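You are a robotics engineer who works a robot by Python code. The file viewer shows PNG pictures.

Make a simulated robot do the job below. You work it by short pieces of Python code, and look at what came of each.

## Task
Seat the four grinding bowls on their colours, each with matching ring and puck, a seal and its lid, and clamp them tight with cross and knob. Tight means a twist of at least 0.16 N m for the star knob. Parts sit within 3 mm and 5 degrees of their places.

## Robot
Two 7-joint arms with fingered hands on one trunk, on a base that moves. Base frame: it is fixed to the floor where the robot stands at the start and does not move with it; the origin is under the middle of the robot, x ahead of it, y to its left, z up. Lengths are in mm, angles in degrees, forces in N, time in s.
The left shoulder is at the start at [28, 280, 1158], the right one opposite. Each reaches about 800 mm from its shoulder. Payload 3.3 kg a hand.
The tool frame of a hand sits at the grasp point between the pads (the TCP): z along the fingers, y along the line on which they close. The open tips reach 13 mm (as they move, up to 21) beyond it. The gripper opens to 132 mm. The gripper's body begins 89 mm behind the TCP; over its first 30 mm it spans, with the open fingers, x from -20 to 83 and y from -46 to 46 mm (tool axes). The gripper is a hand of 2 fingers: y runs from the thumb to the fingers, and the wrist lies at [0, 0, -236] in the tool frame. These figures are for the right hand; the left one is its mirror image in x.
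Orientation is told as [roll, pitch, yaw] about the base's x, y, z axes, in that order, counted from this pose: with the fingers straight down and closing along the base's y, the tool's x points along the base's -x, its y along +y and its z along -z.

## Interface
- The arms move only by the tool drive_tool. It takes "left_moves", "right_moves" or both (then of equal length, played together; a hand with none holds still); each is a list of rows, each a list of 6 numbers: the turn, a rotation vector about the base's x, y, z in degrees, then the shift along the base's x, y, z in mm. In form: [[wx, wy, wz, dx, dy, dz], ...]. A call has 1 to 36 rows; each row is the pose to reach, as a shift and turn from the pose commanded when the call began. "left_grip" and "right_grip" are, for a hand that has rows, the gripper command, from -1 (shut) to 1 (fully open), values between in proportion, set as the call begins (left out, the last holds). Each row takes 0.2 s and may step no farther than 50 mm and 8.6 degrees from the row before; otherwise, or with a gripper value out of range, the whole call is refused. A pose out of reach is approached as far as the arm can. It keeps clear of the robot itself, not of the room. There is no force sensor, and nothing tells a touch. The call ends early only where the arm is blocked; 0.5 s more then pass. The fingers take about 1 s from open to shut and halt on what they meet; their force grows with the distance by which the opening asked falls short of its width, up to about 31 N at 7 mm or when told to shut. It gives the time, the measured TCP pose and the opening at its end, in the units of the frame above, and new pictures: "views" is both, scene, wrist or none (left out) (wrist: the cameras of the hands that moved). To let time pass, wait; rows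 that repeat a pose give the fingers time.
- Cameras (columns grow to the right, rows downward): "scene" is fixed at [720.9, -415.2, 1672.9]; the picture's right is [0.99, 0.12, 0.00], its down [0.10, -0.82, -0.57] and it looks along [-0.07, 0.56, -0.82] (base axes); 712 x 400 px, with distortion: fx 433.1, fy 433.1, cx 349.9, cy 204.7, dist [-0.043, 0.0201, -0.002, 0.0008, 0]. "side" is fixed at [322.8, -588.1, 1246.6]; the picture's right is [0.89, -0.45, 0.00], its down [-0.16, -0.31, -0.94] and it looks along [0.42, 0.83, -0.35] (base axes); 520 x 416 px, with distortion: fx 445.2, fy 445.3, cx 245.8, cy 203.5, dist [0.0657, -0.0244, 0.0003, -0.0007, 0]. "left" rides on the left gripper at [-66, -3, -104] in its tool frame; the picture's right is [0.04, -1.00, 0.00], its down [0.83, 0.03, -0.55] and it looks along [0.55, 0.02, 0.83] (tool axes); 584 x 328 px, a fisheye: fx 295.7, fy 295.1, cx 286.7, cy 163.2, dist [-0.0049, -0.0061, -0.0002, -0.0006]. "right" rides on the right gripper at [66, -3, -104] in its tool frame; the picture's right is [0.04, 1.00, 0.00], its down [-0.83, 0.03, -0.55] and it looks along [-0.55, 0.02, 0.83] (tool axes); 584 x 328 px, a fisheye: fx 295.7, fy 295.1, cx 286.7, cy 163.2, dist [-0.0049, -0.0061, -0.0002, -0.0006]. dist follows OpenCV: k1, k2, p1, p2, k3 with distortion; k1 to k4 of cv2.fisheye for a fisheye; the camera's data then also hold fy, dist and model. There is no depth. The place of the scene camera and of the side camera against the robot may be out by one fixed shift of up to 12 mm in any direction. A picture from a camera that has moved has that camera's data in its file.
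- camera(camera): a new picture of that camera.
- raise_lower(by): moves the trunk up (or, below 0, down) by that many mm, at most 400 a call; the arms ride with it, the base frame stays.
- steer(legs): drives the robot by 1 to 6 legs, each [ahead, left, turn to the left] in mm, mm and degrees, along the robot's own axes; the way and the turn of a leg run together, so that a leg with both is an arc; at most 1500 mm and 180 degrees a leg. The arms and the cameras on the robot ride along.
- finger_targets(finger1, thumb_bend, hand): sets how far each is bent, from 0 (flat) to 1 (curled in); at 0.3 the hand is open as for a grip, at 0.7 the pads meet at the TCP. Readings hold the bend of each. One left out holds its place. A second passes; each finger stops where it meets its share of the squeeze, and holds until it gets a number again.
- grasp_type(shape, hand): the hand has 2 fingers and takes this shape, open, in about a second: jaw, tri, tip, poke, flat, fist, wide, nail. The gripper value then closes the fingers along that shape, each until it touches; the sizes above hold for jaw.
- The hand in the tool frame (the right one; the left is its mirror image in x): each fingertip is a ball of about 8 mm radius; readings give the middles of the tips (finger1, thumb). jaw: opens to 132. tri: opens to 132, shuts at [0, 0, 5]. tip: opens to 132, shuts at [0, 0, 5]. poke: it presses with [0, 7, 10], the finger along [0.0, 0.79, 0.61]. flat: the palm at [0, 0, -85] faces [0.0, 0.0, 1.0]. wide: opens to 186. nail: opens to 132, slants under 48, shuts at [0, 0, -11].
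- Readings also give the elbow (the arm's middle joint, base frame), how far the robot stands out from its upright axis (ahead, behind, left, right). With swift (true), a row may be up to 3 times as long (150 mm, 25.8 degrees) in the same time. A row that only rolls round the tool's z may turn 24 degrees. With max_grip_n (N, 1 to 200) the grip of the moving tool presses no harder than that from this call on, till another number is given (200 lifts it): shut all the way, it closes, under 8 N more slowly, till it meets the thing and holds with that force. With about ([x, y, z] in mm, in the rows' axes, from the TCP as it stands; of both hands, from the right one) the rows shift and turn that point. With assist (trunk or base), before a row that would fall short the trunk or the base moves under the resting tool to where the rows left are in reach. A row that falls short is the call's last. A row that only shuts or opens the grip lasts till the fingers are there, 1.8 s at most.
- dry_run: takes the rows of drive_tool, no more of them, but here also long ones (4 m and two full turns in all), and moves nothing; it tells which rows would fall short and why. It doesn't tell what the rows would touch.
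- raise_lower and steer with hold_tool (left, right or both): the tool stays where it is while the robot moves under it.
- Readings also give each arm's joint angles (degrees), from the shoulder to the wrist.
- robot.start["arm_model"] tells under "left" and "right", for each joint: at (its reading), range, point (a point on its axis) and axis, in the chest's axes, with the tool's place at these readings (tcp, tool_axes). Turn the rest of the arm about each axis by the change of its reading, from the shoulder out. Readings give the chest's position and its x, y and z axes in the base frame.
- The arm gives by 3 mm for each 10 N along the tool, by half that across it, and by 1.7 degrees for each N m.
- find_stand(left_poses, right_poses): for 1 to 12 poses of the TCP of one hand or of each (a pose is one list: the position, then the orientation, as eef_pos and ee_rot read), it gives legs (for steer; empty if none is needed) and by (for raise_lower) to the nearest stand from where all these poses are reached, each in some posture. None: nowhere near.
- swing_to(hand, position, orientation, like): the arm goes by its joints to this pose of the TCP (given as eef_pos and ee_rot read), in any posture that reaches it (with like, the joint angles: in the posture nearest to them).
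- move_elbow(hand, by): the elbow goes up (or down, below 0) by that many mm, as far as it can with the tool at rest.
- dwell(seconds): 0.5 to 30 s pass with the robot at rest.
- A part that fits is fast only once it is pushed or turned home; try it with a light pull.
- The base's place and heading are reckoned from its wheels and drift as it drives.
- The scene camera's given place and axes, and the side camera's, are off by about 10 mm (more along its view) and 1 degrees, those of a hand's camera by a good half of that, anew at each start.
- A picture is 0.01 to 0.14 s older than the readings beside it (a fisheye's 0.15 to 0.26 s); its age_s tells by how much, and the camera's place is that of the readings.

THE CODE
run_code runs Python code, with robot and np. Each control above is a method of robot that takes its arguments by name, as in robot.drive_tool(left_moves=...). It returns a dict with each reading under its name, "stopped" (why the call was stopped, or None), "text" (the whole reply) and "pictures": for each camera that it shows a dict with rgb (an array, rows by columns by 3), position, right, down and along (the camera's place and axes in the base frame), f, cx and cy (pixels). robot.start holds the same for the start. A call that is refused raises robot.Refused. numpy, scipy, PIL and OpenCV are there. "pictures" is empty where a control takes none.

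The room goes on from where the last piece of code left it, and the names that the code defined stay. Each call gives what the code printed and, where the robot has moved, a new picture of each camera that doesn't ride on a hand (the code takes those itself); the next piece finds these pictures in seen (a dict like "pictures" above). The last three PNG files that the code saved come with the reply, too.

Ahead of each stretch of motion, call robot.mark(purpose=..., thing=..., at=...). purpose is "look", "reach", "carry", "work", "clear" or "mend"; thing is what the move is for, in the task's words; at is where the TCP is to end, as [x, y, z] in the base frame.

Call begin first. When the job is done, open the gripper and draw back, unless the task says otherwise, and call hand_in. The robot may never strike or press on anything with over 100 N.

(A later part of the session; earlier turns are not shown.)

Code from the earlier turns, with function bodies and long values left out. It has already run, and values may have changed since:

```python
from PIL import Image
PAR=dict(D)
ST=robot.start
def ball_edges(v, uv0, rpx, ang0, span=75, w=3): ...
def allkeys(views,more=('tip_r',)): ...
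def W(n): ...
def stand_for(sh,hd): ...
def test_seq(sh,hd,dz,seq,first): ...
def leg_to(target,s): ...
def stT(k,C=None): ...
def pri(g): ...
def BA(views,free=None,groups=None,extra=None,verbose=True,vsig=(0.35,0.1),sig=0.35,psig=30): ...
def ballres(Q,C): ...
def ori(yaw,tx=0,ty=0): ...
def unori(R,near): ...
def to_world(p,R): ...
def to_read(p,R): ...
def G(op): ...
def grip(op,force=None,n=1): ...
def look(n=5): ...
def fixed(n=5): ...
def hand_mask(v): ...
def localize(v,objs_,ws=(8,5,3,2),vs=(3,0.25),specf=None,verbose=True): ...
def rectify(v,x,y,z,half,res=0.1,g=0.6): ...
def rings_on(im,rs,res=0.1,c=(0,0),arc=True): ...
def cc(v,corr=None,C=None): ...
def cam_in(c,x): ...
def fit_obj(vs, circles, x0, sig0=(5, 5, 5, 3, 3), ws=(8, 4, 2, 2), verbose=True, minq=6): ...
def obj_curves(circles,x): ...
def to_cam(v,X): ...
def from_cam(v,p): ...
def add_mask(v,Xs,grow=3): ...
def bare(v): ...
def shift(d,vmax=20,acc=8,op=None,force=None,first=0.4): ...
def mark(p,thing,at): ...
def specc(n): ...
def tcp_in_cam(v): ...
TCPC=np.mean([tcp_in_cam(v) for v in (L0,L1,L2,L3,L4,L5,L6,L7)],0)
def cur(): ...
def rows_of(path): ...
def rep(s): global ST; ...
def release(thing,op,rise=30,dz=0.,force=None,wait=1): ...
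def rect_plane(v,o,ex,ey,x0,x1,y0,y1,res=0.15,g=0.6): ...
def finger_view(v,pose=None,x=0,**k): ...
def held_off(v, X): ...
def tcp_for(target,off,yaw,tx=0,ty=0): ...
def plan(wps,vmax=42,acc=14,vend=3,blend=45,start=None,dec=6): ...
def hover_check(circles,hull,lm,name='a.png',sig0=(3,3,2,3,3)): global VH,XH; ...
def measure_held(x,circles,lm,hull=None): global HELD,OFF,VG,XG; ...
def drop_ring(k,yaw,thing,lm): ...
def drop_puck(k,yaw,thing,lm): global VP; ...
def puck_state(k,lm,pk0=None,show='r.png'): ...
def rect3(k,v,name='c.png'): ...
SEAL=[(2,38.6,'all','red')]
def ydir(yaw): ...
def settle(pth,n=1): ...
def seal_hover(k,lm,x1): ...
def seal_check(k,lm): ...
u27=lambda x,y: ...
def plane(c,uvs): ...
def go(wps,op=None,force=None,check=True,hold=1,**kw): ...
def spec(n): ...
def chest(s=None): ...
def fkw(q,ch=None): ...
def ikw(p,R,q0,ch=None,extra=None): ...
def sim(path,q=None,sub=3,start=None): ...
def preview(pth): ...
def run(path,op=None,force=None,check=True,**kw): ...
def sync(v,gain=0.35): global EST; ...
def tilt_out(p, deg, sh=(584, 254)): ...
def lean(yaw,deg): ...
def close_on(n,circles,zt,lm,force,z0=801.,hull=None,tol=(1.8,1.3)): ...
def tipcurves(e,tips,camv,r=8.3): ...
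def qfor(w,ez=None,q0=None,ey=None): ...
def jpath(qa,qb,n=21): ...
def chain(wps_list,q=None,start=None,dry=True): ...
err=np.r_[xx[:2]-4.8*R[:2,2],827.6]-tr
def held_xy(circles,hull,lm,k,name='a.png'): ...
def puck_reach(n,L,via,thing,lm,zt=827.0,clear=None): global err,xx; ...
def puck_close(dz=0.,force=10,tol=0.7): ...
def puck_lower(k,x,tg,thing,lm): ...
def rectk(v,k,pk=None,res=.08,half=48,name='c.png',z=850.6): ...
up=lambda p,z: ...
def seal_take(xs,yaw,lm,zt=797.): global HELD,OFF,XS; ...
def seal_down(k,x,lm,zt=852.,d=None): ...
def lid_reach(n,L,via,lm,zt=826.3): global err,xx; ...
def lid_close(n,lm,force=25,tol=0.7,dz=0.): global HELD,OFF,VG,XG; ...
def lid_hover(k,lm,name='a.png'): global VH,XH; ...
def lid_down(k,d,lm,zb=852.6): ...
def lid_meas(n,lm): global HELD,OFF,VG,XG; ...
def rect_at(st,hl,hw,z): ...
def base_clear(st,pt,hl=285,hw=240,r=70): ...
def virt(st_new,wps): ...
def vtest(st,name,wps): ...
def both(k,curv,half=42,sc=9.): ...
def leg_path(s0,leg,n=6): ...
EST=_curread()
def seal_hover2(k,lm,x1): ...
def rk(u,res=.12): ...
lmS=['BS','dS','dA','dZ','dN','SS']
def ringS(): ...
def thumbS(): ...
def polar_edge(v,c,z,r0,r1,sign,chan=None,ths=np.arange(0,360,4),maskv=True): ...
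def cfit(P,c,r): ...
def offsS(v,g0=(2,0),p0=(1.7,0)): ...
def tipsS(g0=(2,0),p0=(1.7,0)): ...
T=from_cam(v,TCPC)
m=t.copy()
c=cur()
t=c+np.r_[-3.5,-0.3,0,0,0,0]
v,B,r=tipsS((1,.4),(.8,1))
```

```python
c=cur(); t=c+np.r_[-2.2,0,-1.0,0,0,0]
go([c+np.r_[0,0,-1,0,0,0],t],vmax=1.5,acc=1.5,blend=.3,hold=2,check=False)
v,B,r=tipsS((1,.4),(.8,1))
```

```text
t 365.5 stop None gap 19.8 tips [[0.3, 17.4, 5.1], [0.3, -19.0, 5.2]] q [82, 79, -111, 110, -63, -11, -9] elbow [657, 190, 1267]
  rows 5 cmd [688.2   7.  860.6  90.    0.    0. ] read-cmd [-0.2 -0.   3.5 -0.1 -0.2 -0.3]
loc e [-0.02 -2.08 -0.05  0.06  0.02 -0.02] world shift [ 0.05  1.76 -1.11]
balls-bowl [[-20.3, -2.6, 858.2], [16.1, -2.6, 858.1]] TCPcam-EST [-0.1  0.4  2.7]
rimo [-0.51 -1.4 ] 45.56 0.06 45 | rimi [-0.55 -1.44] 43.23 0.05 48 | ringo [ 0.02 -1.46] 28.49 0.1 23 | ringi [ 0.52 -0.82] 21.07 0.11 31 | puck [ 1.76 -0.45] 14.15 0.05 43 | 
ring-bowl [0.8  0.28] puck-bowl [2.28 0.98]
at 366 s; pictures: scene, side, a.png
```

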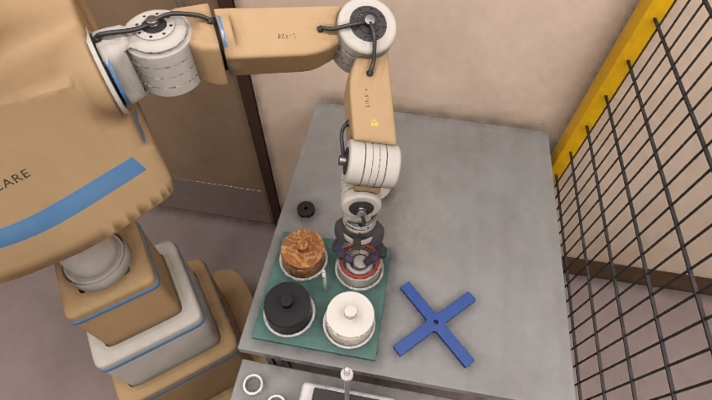

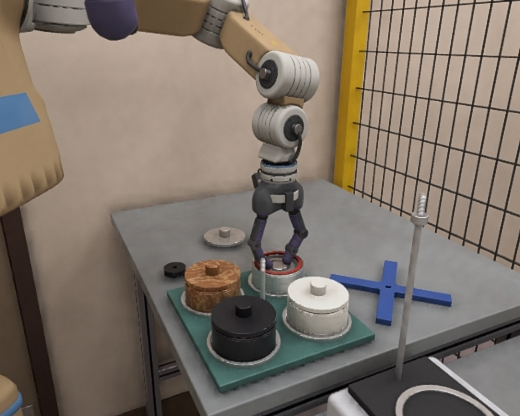

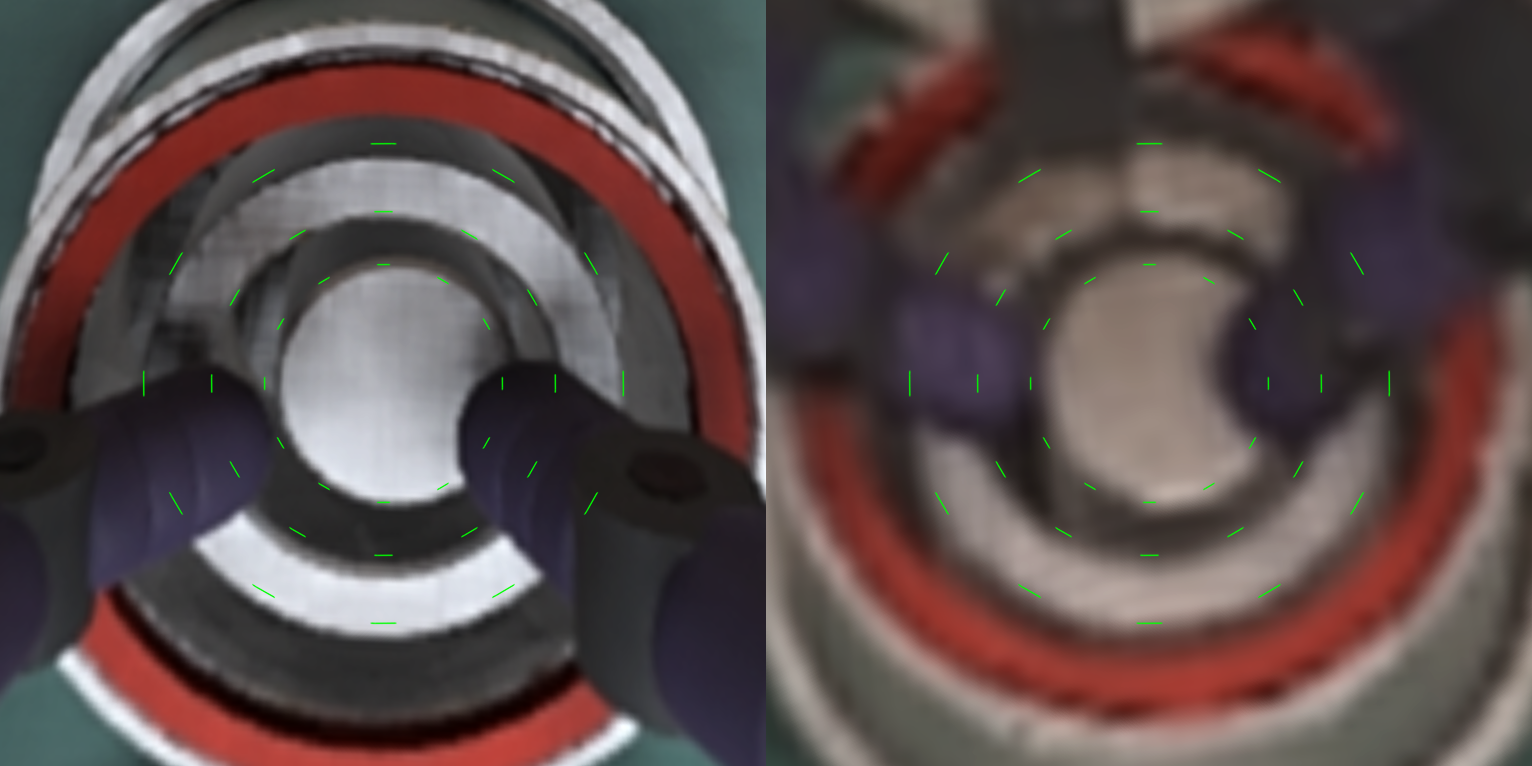

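```python
c=cur(); t=c+np.r_[-1.5,0,0,0,0,0]
go([t],vmax=1.,acc=1.,hold=2,check=False)
v,B,r=tipsS((-.8,-.5),(1,0))
```

```text
t 366.5 stop None gap 21.4 tips [[-0.2, 17.8, 5.5], [0.0, -18.9, 4.2]] q [82, 79, -111, 110, -63, -11, -9] elbow [657, 190, 1267]
  rows 4 cmd [686.7   7.  860.6  90.    0.    0. ] read-cmd [-0.2  0.3  3.  -0.1 -0.2 -0.2]
loc e [ 0.61 -2.38 -1.79  0.07 -0.09  0.16] world shift [0.72 2.95 0.17]
balls-bowl [[-21.2, -0.5, 857.8], [15.5, -0.7, 859.1]] TCPcam-EST [0.8 2.  2.8]
rimo [-0.14  0.52] 45.36 0.11 58 | rimi [-0.13  0.48] 43.09 0.05 60 | ringo [-1.67 -0.06] 28.61 0.11 49 | ringi [-1.66 -0.02] 21.77 0.1 46 | puck [1.65 1.43] 14.15 0.03 48 | 
ring-bowl [-1.53 -0.54] puck-bowl [1.78 0.93]
at 367 s; pictures: scene, side, a.png
```

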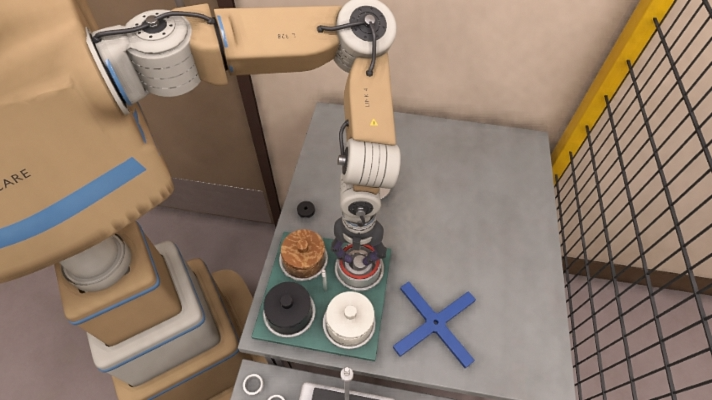

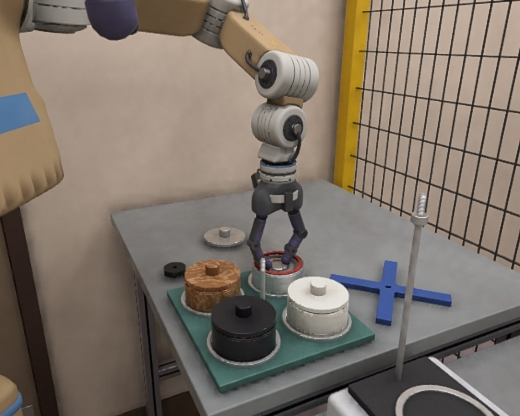

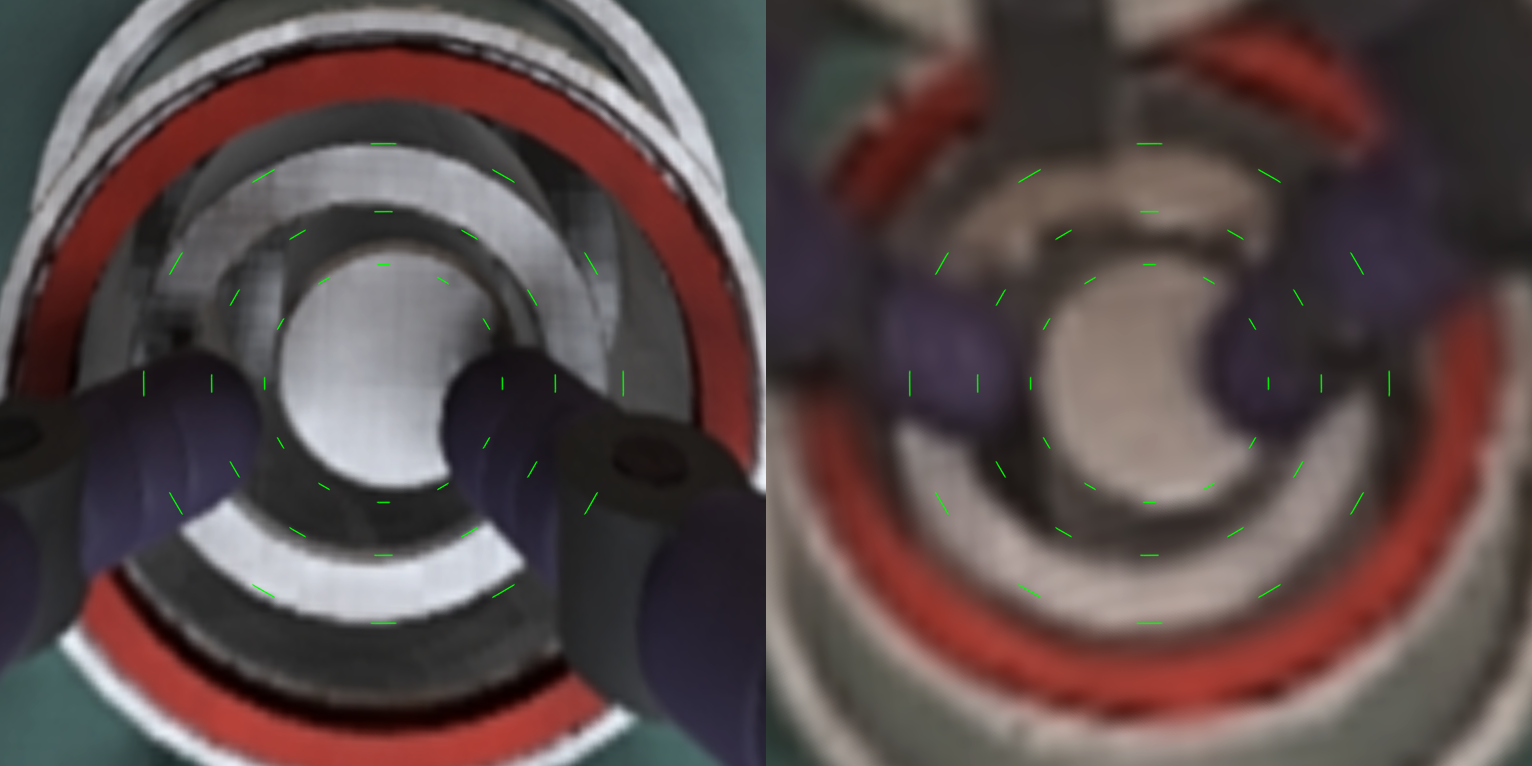

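```python
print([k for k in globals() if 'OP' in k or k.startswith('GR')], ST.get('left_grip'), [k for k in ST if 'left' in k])
grip(16.5,n=3)
v,B,r=tipsS((-.8,0),(.5,1))
```

```text
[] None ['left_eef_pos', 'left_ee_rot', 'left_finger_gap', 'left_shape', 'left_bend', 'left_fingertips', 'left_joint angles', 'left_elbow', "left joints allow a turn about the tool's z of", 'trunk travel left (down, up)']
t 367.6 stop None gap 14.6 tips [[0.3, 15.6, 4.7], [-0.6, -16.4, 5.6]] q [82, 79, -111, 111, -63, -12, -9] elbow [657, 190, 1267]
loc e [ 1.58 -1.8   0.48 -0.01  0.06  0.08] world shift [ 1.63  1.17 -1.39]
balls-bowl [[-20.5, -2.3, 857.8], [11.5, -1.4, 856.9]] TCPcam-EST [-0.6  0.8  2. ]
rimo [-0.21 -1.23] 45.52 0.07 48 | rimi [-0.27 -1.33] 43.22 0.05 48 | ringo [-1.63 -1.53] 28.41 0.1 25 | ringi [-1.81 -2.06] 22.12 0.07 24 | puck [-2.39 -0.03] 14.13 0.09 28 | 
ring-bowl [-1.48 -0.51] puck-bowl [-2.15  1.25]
at 368 s; pictures: scene, side, a.png
```

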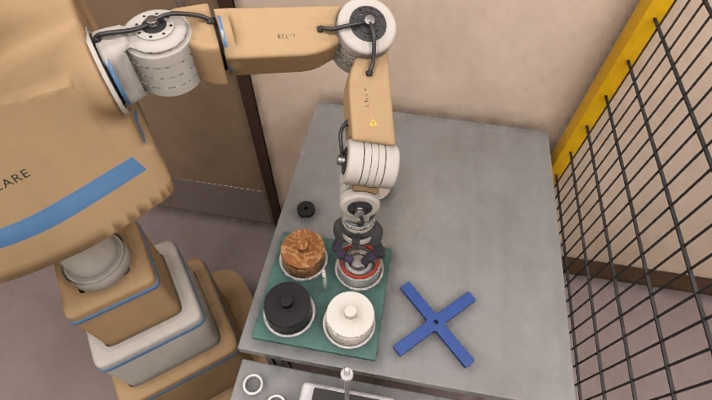

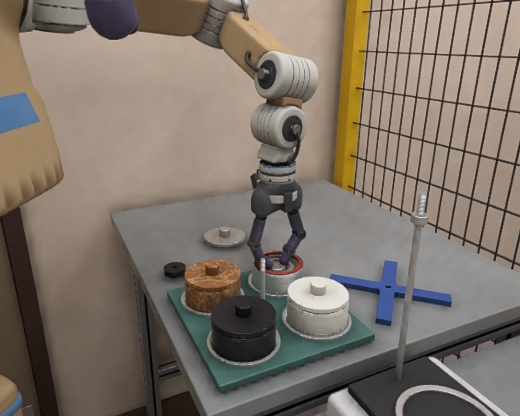

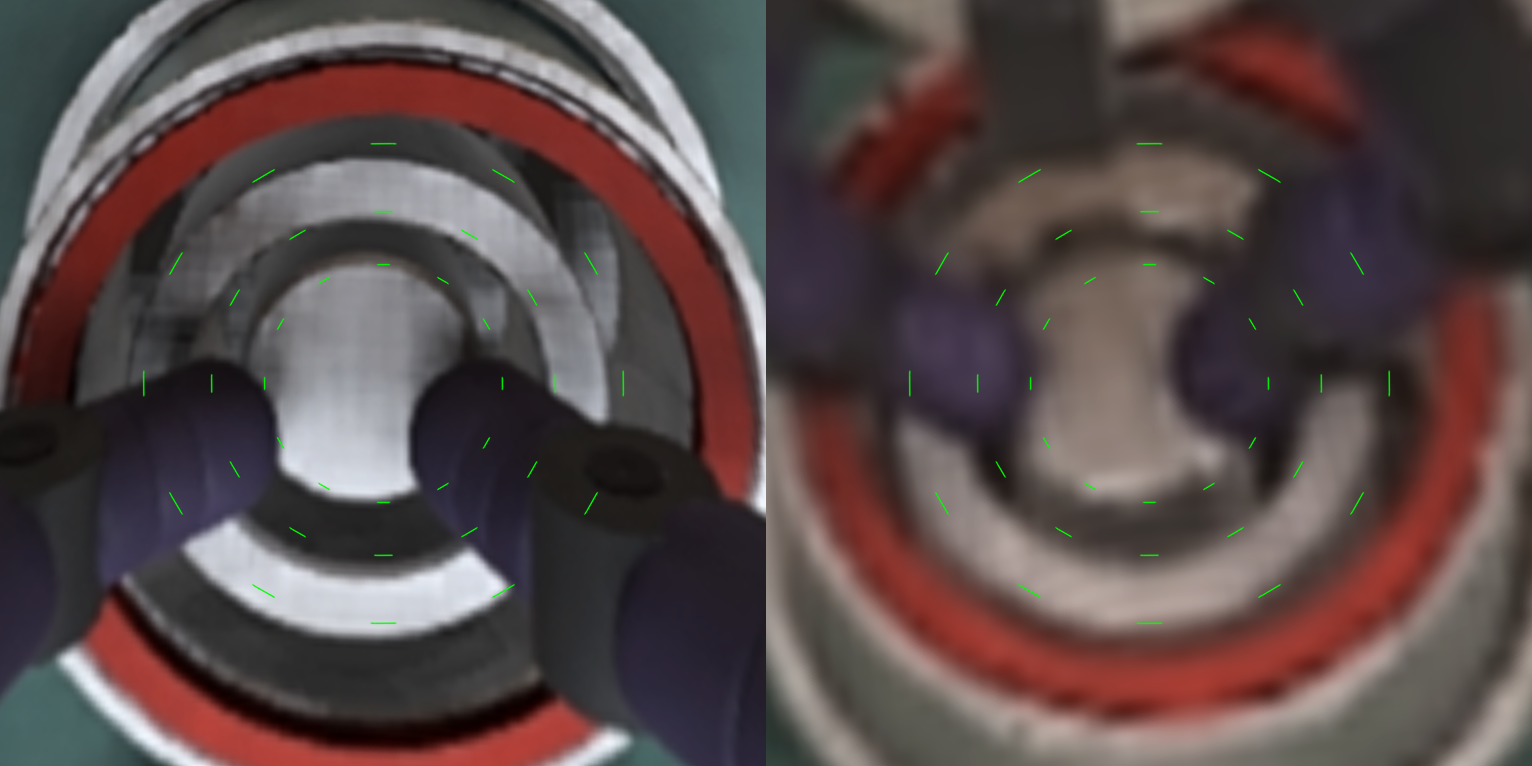

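```python
c=cur(); t=c+np.r_[5.0,3.0,0,0,0,0]
go([c+np.r_[2.5,2.5,0,0,0,0],t],vmax=2,acc=1.5,blend=.5,hold=2,check=False)
v,B,r=tipsS((-1.5,-.5),(-1.5,1))
```

```text
t 369.2 stop None gap 18.5 tips [[0.3, 15.6, 4.7], [0.0, -15.7, 3.8]] q [82, 79, -111, 109, -63, -11, -10] elbow [659, 190, 1265]
  rows 6 cmd [691.7  10.  860.6  90.    0.    0. ] read-cmd [-1.  -0.7  1.2 -0.1 -0.2 -0.2]
loc e [-0.65 -1.76  0.04  0.1   0.02  0.24] world shift [-0.6   1.46 -1.01]
balls-bowl [[-16.6, 0.1, 856.2], [14.7, 0.4, 857.1]] TCPcam-EST [-1.7  0.2  0.3]
rimo [-0.95 -0.09] 45.02 0.08 45 | rimi [-1.02 -0.12] 42.71 0.07 57 | ringo [-2.4 -0.6] 28.31 0.1 46 | ringi [-2.53 -0.62] 21.64 0.08 38 | puck [0.78 0.13] 14.55 0.17 26 | 
ring-bowl [-1.48 -0.51] puck-bowl [1.76 0.23]
at 369 s; pictures: scene, side, a.png
```

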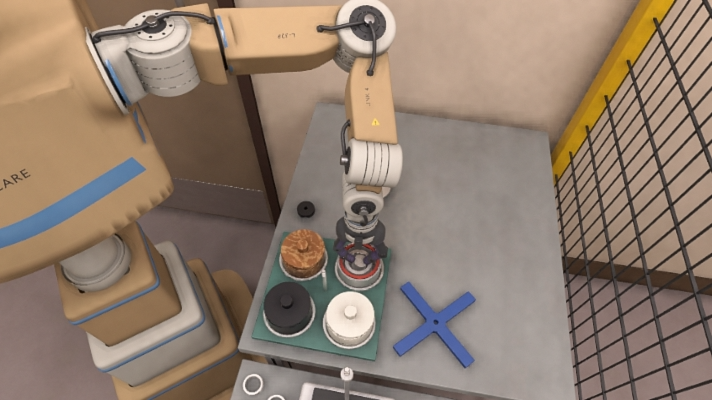

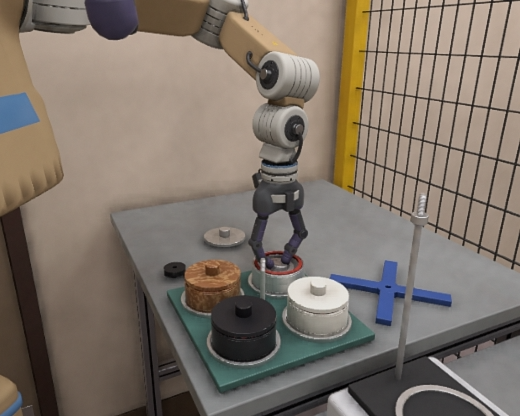

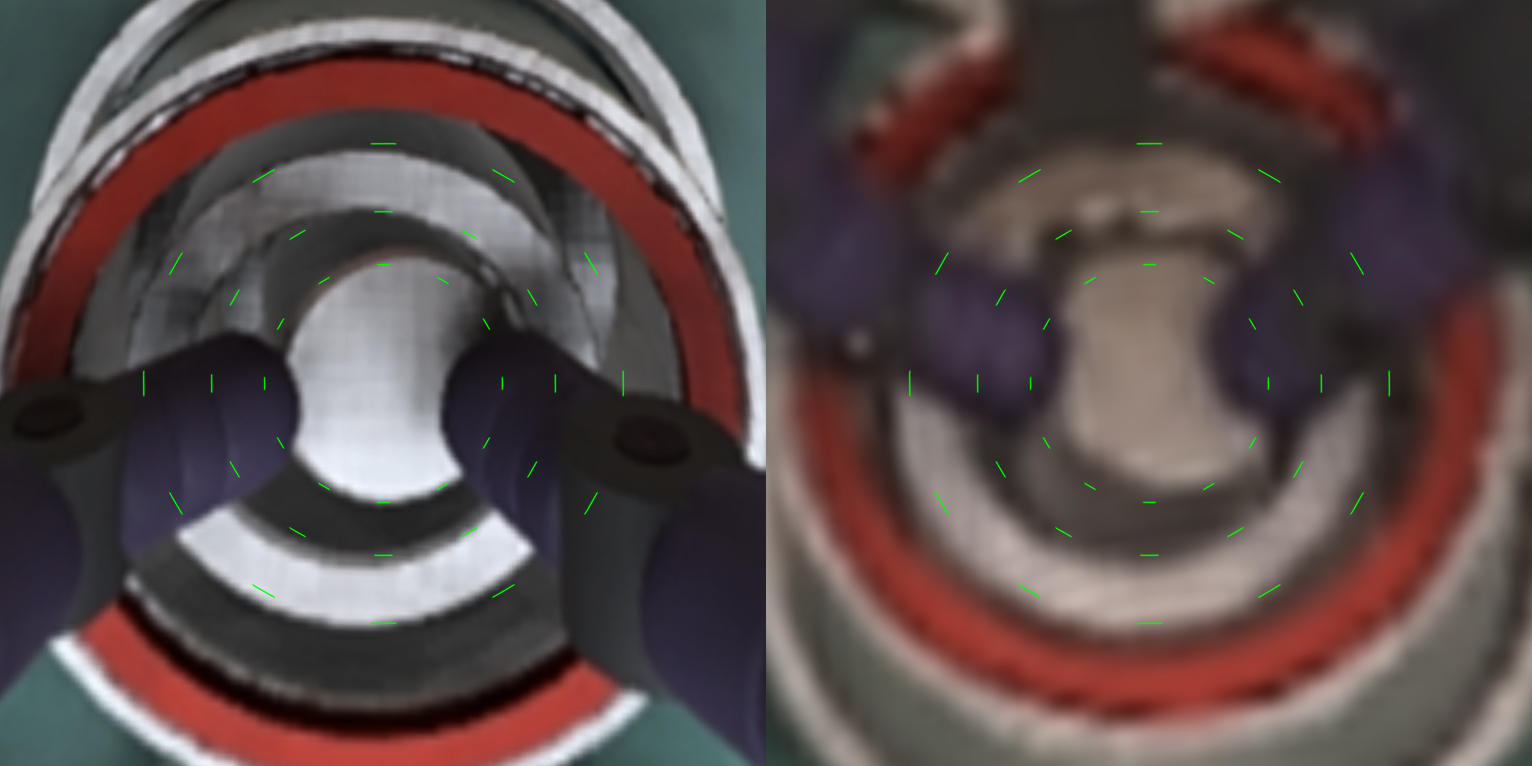

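```python
c=cur(); b=c+np.r_[-4.0,-2.6,0,0,0,0]
print(ori(75,1.55,5.8)@np.array([0,-19,5]), ori(75,0,0)@np.array([0,-19,5]))
go([b],vmax=2,acc=1.5,hold=0,check=False)
# finger1 lower by tilting 5 deg the other way; closing line az -20
yaw=70; ang=-5; tx,ty=ang*np.sin(np.radians(20)),ang*np.cos(np.radians(20))
R=ori(yaw,tx,ty); f=np.array([0.3,15.6,4.7]); print(R@f,R@np.array([0,-16,5]))
ballt=np.r_[W('BS')+np.array([-0.5,0])+np.array([-2.15,1.25])+15.8*np.array([-np.cos(np.radians(22)),np.sin(np.radians(22))]),863.5]
t=np.r_[ballt-R@f-np.array([-1,.8,0]),yaw,tx,ty]
go([b+np.r_[0,0,5,0,0,0],t],vmax=4,acc=3,blend=1.5,hold=2,check=False)
v,B,r=tipsS((-1.5,-.5),(-2,1))
```

```text
[17.74669712 -4.75564202 -6.95978522] [18.3525907  -4.91756186 -5.        ]
t 370.0 stop None gap 17.6 tips [[0.2, 13.9, 3.4], [-0.3, -14.6, 3.4]] q [82, 79, -111, 110, -63, -12, -9] elbow [660, 190, 1264]
  rows 3 cmd [687.7   7.4 860.6  90.    0.    0. ] read-cmd [ 0.4 -0.6  2.3  0.  -0.1 -0.3]
[-14.32110007   4.89320081  -6.04174467] [15.38736695 -5.60054355 -3.58648161]
t 371.3 stop None gap 15.7 tips [[0.0, 15.5, 5.1], [0.7, -17.7, 4.2]] q [82, 82, -110, 116, -62, -18, -28] elbow [649, 205, 1266]
  rows 6 cmd [689.   11.3 869.5  70.   -1.7  -4.7] read-cmd [-2.2 -1.9 -0.1 -0.3  0.2  0.4]
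loc e [ 0.19 -0.06 -0.12 -0.02 -0.1   0.24] world shift [0.21 0.04 0.09]
balls-bowl [[-17.9, 5.7, 862.3], [12.8, -6.3, 866.1]] TCPcam-EST [-1.9 -0.9 -0.8]
rimo [-0.51 -1.07] 45.32 0.07 51 | rimi [-0.45 -1.06] 42.93 0.08 49 | ringo [-2.02 -1.62] 28.5 0.11 51 | ringi [-2.01 -1.68] 21.7 0.09 46 | puck [-2.67 -0.72] 14.12 0.06 44 | 
ring-bowl [-1.53 -0.59] puck-bowl [-2.19  0.34]
at 371 s; pictures: scene, side, a.png
```

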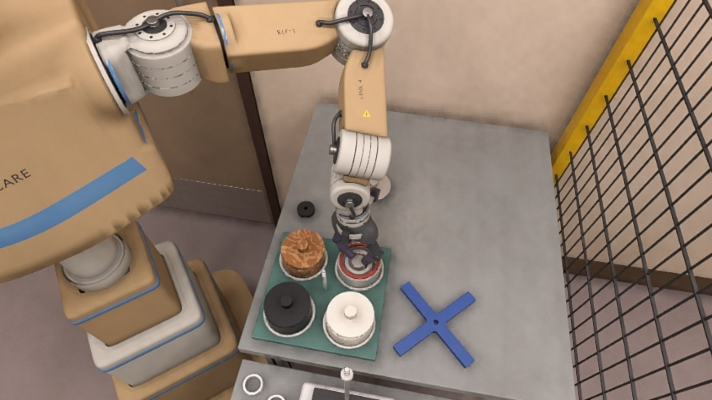

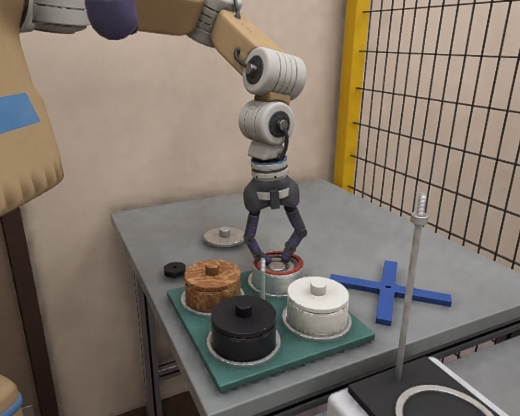

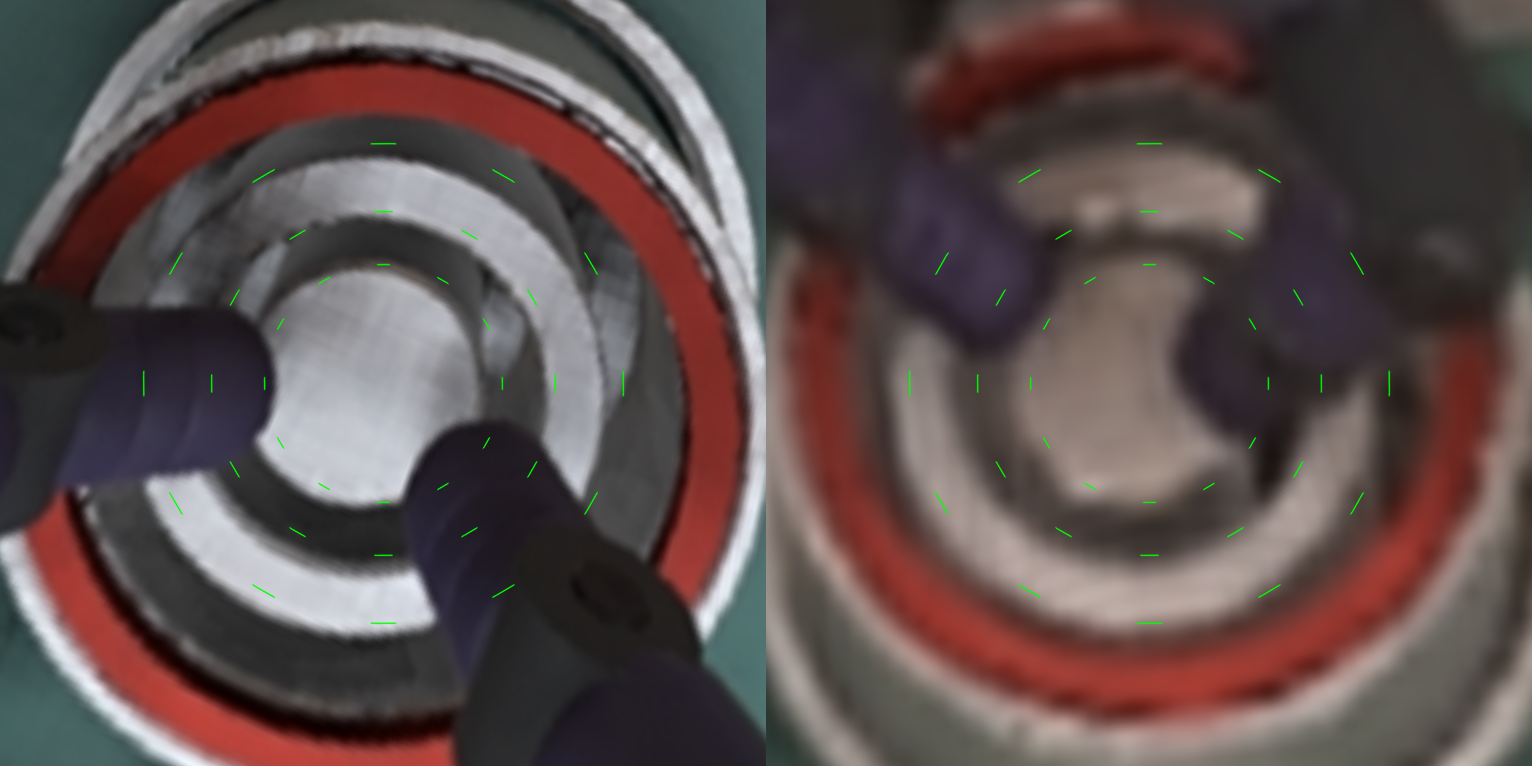

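```python
c=cur(); d=c+np.r_[0,0,-6.8,0,0,0]; t=d+np.r_[3.7,-0.8,0,0,0,0]
go([d],vmax=4,acc=3,hold=0,check=False)
go([t],vmax=1.6,acc=1.5,hold=2,check=False)
v,B,r=tipsS((-1.8,-.8),(-1,0))
```

```text
t 372.0 stop None gap 15.8 tips [[-0.4, 15.1, 4.6], [0.7, -17.7, 4.2]] q [81, 81, -111, 115, -61, -18, -28] elbow [654, 202, 1265]
  rows 2 cmd [689.   11.3 862.7  70.   -1.7  -4.7] read-cmd [-1.1 -1.8  1.2 -0.2  0.2  0.4]
t 373.0 stop None gap 17.6 tips [[-0.2, 17.0, 5.0], [0.7, -17.7, 4.2]] q [81, 81, -110, 114, -61, -17, -29] elbow [654, 202, 1265]
  rows 5 cmd [692.7  10.5 862.7  70.   -1.7  -4.7] read-cmd [-2.8 -0.6  2.1 -0.2  0.2  0.4]
loc e [ 0.19 -1.72  0.22  0.08  0.14  0.02] world shift [ 0.75  1.12 -1.11]
balls-bowl [[-15.2, 6.2, 856.7], [16.9, -6.5, 860.6]] TCPcam-EST [-1.5 -0.3  0.5]
rimo [-0.5 -1.1] 45.34 0.08 51 | rimi [-0.48 -0.97] 42.87 0.07 48 | ringo [-2.06 -1.59] 28.54 0.08 46 | ringi [-1.95 -1.58] 21.63 0.1 41 | puck [-0.51 -1.57] 14.1 0.06 36 | 
ring-bowl [-1.51 -0.55] puck-bowl [-0.02 -0.54]
at 373 s; pictures: scene, side, a.png
```

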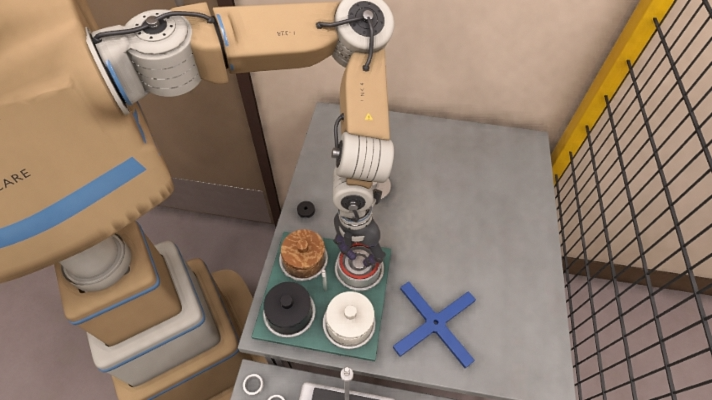

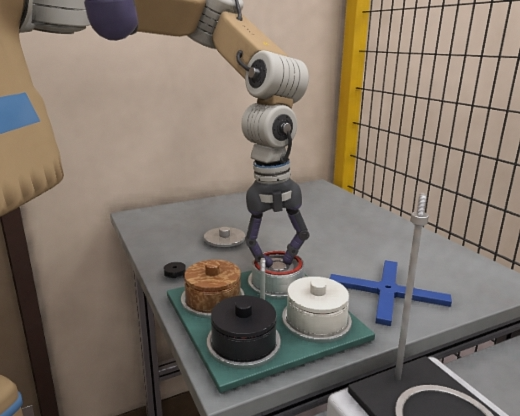

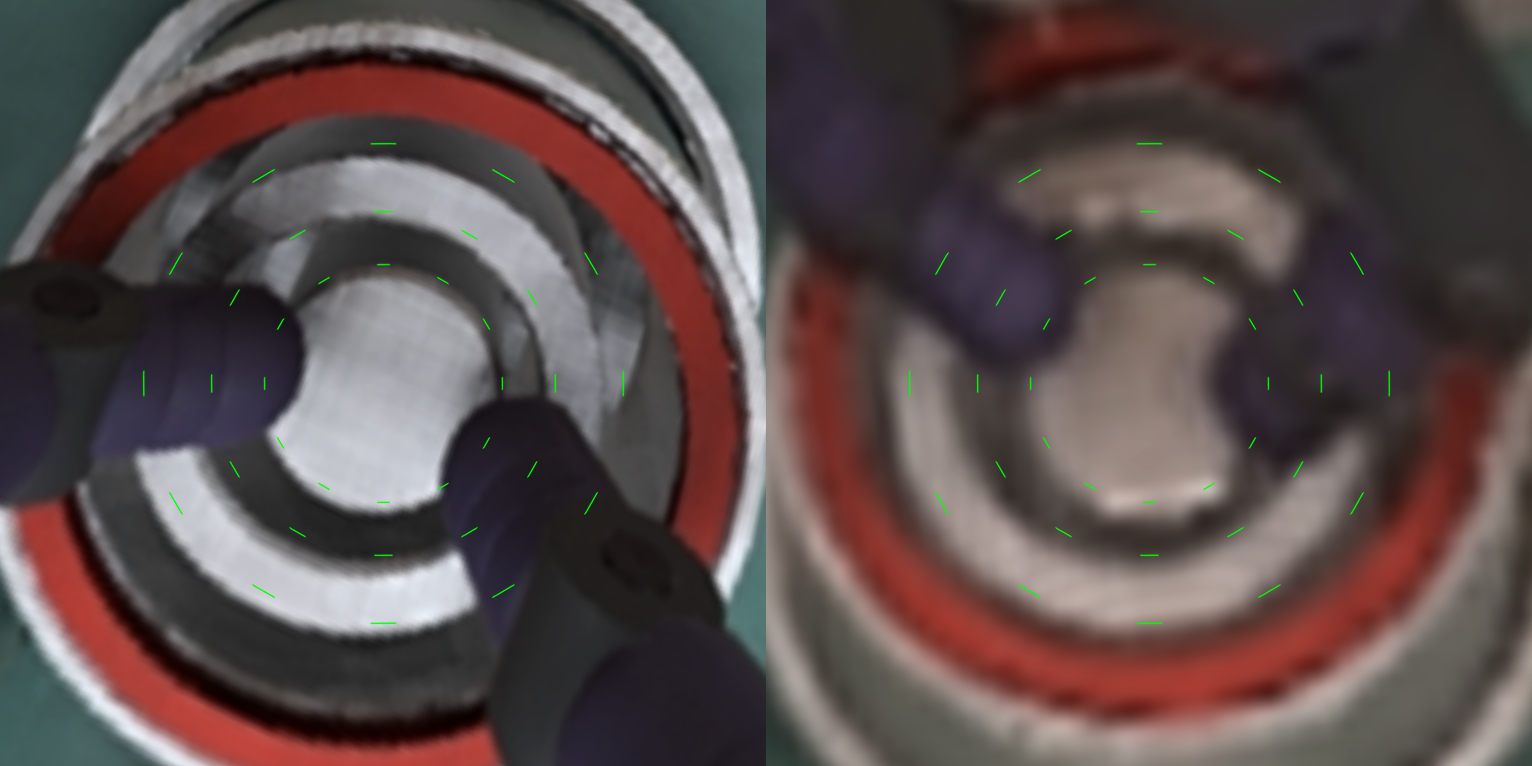

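```python
c=cur(); m=c+np.r_[-1.5,0.4,5,0,0,0]; t=c+np.r_[-1.5,2,28,0,0,0]
mark('clear','steel puck',t)
go([m,t],vmax=10,acc=4,blend=1.5,hold=2,check=False)
v,B,r=tipsS((-1.8,-.8),(-.3,-.8))
S,D_=fixed(8); x=fit_obj([v,S,D_],SEAL,[*W('BS'),854],sig0=(5,5,4,5,5),ws=(6,3,2,2))
print('L',globals().get('L'), W('lS'), list(PAR.keys()))
```

```text
t 374.3 stop None gap 17.0 tips [[0.1, 16.0, 5.1], [0.7, -17.7, 4.2]] q [84, 84, -107, 118, -67, -16, -26] elbow [648, 213, 1271]
  rows 6 cmd [691.2  12.5 890.7  70.   -1.7  -4.7] read-cmd [-2.6 -0.5  0.2 -0.2 -0.   0.2]
loc e [ 0.54 -2.22  0.87  0.09  0.09  0.08] world shift [ 1.17  1.01 -1.9 ]
balls-bowl [[-15.9, 8.3, 883.1], [15.4, -3.7, 887.0]] TCPcam-EST [-1.5  0.5 -1.1]
rimo [-0.36 -0.86] 45.24 0.08 56 | rimi [-0.4  -0.83] 42.84 0.08 58 | ringo [-2.03 -1.38] 28.49 0.08 57 | ringi [-1.92 -1.35] 21.57 0.14 58 | puck [-0.22 -1.26] 14.09 0.09 72 | 
ring-bowl [-1.6  -0.52] puck-bowl [ 0.16 -0.42]
obj [690.65   8.55 854.94   0.22   0.05] sd [0.15 0.18 0.39 0.67 0.9 ] n [43, 31, 33] med 0.2
L [45, np.float64(9.899494936611665), np.float64(-9.899494936611664)] [694.05115357 243.8871614 ] ['zt', 'bowl_z', 'bowl_R', 'bowl_r', 'ring_z', 'ring_R', 'ring_r', 'puck_z', 'puck_R', 'lid_z', 'lid_R', 'lk_z', 'lk_R', 'seal_z', 'seal_R', 'knob_z', 'knob_R', 'plate_z', 'disc_R', 'seat_R', 'seat_z', 'disc_z', 'bAx', 'bAy', 'bSx', 'bSy', 'bNx', 'bNy', 'bZx', 'bZy', 'rZx', 'rZy', 'rAx', 'rAy', 'rNx', 'rNy', 'rSx', 'rSy', 'pSx', 'pSy', 'pAx', 'pAy', 'pZx', 'pZy', 'pNx', 'pNy', 'lSx', 'lSy', 'lAx', 'lAy', 'lNx', 'lNy', 'lZx', 'lZy', 's1x', 's1y', 's2x', 's2y', 's3x', 's3y', 's4x', 's4y', 'knobx', 'knoby', 'crossx', 'crossy', 'postx', 'posty', 'c1x', 'c1y', 'c2x', 'c2y', 'c3x', 'c3y', 'c4x', 'c4y', 'dAx', 'dAy', 'dSx', 'dSy', 'dNx', 'dNy', 'dZx', 'dZy',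 'tip_r', 'lip_z', 'floor_z', 'lip_r', 'Lip_z', 'Ledge_z', 'BAx', 'BAy', 'BSx', 'BSy', 'BNx', 'BNy', 'BZx', 'BZy', 'RAx', 'RAy', 'RNx', 'RNy', 'Ring_z', 'Seal_z', 'SNx', 'SNy', 'RZx', 'RZy', 'RSx', 'RSy', 'SZx', 'SZy', 'SAx', 'SAy', 'LNx', 'LNy', 'LZx', 'LZy', 'LAx', 'LAy', 'SSx', 'SSy']
at 374 s; pictures: scene, side, a.png
```

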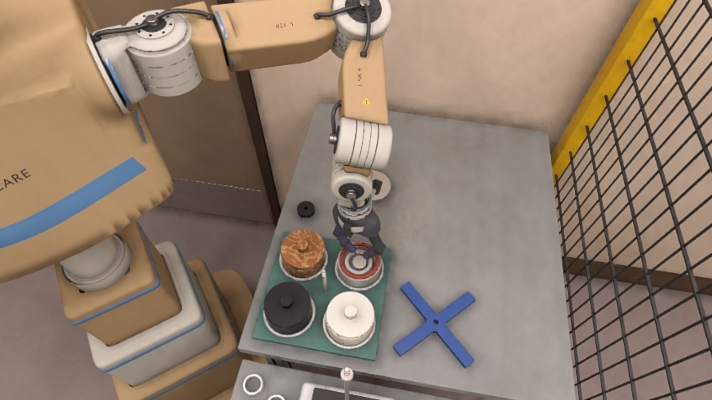

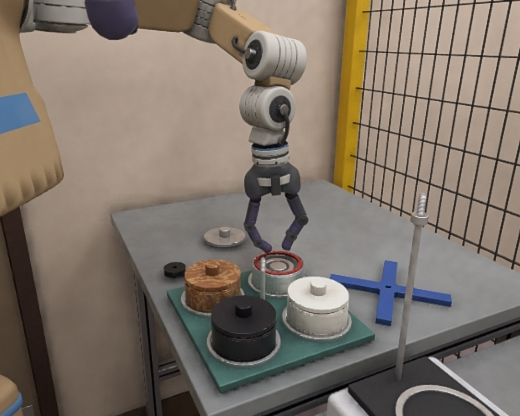

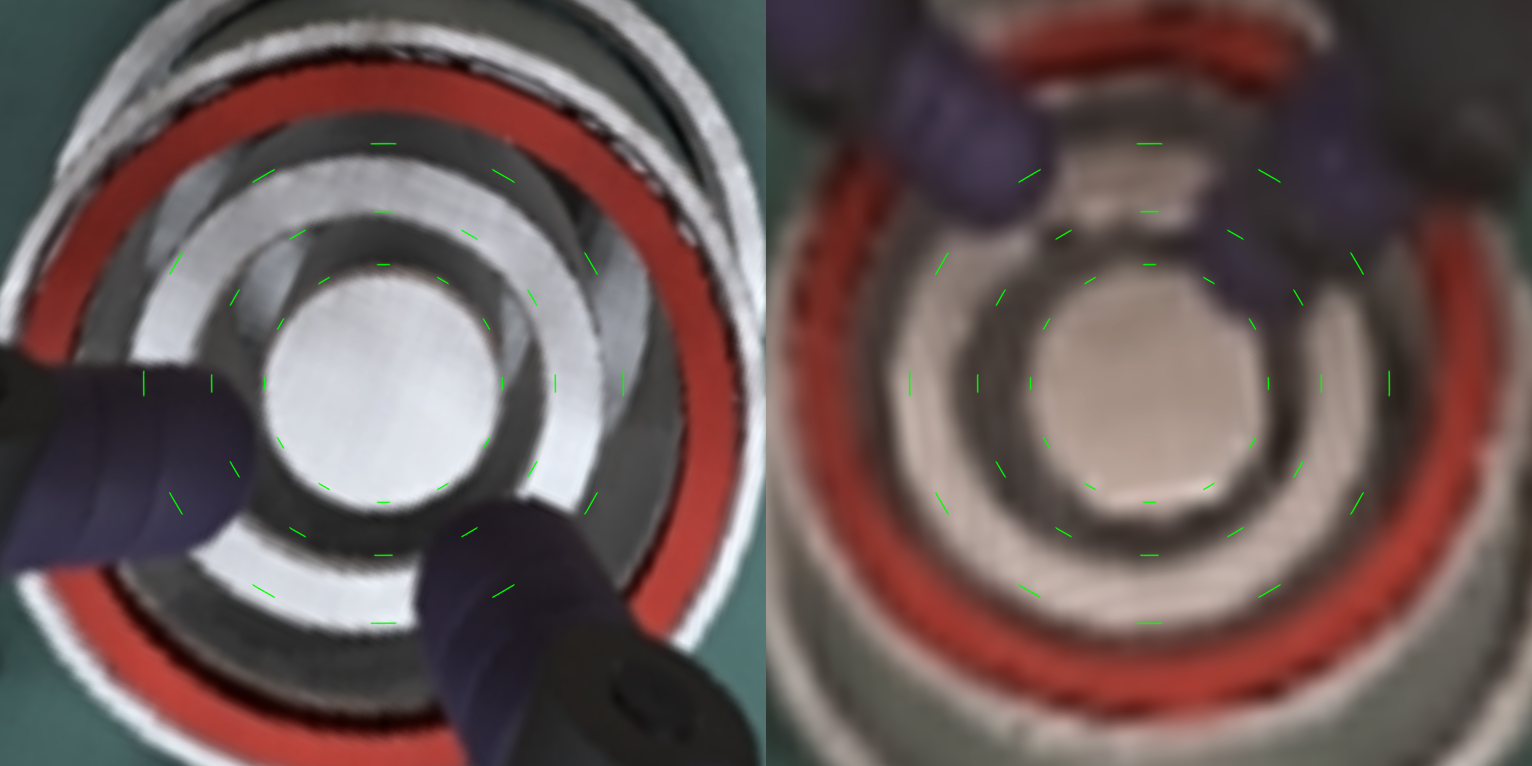

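```python
PAR['BSx'],PAR['BSy']=690.7,9.4
print(lean(45,-14)); L=lean(75,-14); print(L)
mark('reach','steel lid',[*W('lS'),826])
lid_reach('lS',L,[np.r_[692,90,905,L]],['dS','dA','knob'])
```

```text
[45, np.float64(9.899494936611665), np.float64(-9.899494936611664)]
[75, np.float64(13.522961568046956), np.float64(-3.623466631435292)]
elbow y max 299.0 end q [78, 101, -126, 103, -51, -18, -53] elbow [ 594.  287. 1276.] err 0.0 | ok
t 377.0 stop None gap 44.2 tips [[0.2, 30.2, 5.1], [0.2, -31.1, 5.5]] q [74, 101, -122, 104, -51, -18, -52] elbow [594, 287, 1276]
  rows 13 cmd [693.8 242.8 826.3  75.   13.5  -3.6] read-cmd [-2.  -0.8  1.2  0.1  0.2  0.3]
loc e [-0.89 -0.73  0.55  0.03  0.02  0.  ] world shift [-0.72  0.74 -0.75]
cam-est [-0.8  0.5  0.9] read-est [-2.  -0.8  1.2]
obj [694.07 243.86 800.99   0.08  -0.04] sd [0.2  0.32 0.45 0.28 0.28] n [15, 33] med 0.33
[693.  243.3 827.5] [ 0.8 -0.5 -1.2] [ 0.3 -0.9 -0.1]
at 377 s; pictures: scene, side, a.png
```

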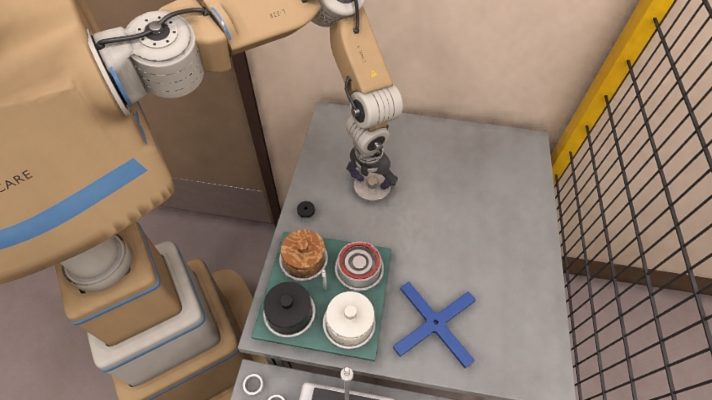

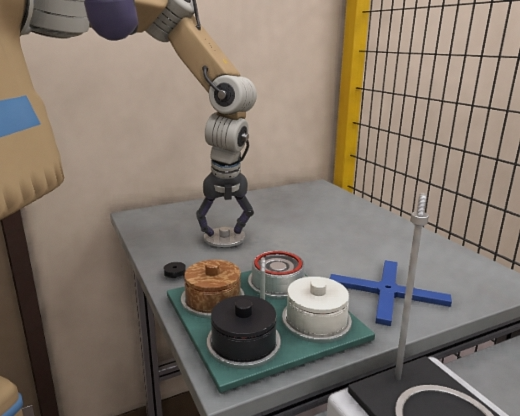

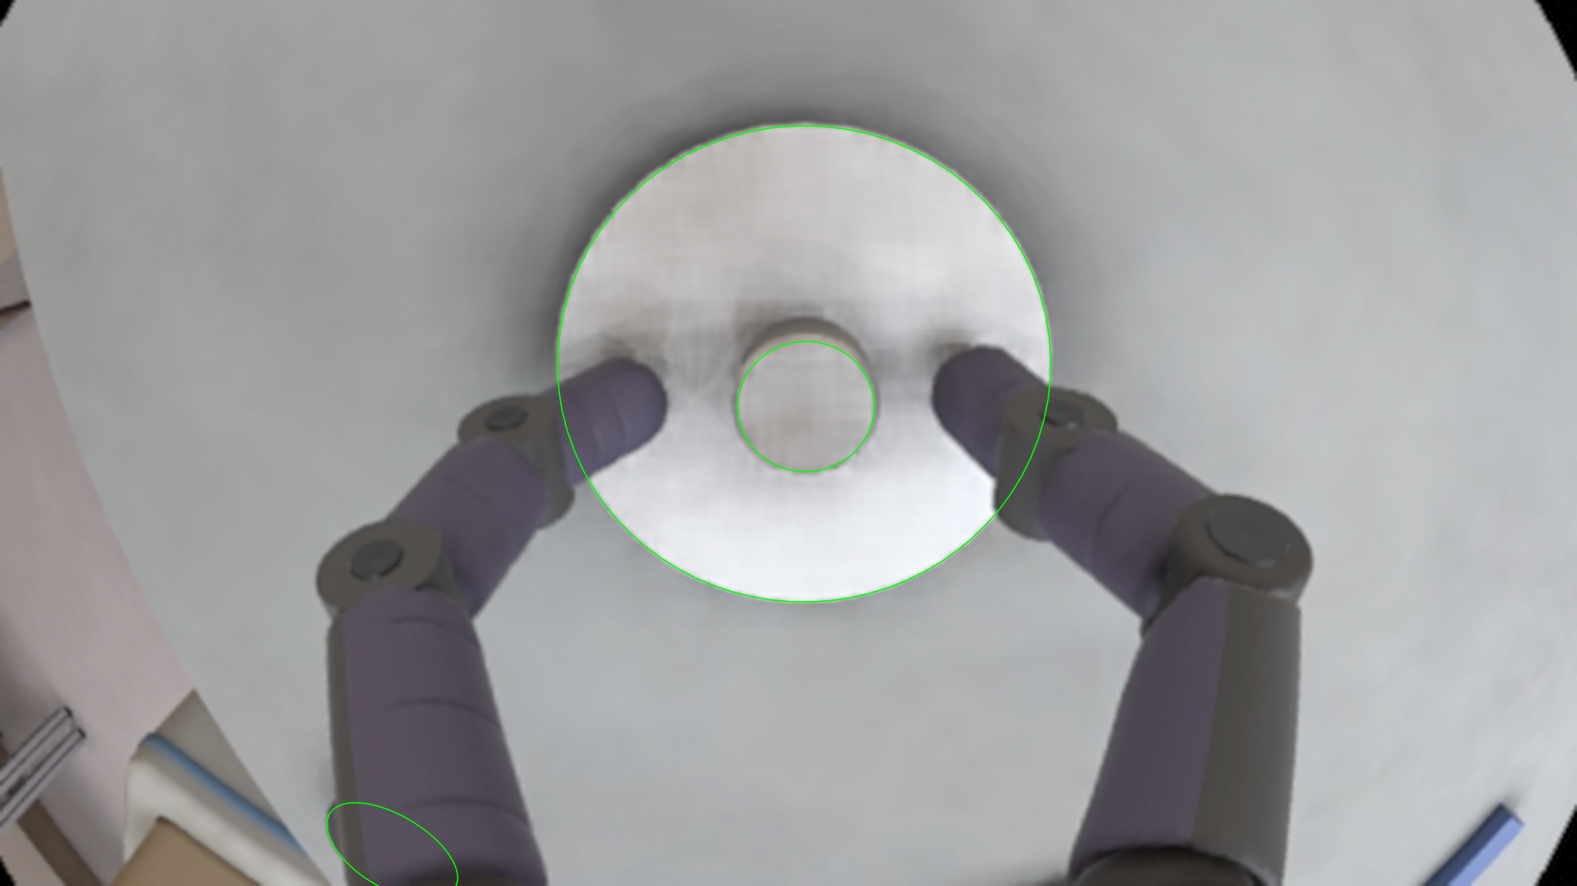

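```python
t=cur(); t[:3]+=np.r_[err[:2],-1.0]
run(np.array([t]*3),op=0,force=31,check=False)
print(ST['left_finger_gap'])
if ST['left_finger_gap']>23: rep(robot.dwell(seconds=.8))
else: rep(robot.dwell(seconds=.5))
lid_meas('lS',[])
```

```text
t 378.1 stop None gap 20.9 tips [[0.6, 18.8, 5.0], [0.3, -19.4, 5.3]] q [74, 101, -122, 104, -51, -18, -52] elbow [594, 287, 1276]
  rows 3 cmd [694.3 242.4 825.6  75.   13.5  -3.6] read-cmd [ 0.1 -2.2  2.4  0.1  0.2  0.2]
20.9
t 378.6 stop None gap 20.1 tips [[-0.1, 16.3, 4.1], [0.2, -17.1, 4.2]] q [74, 101, -122, 104, -51, -18, -52] elbow [595, 284, 1279]
loc e [-0.22 -0.87  1.63 -0.04  0.    0.  ] world shift [-0.15  0.33 -1.83]
obj [694.08 243.93 801.04   0.04  -0.02] sd [0.35 0.23 0.45 0.26 0.29] n [10, 15] med 0.14
OFF [ 2.12  0.05 23.8 ] ball mid - lid [-0.27 -2.77 19.57] along tool x 2.75
at 379 s; pictures: scene, side, g.png
```

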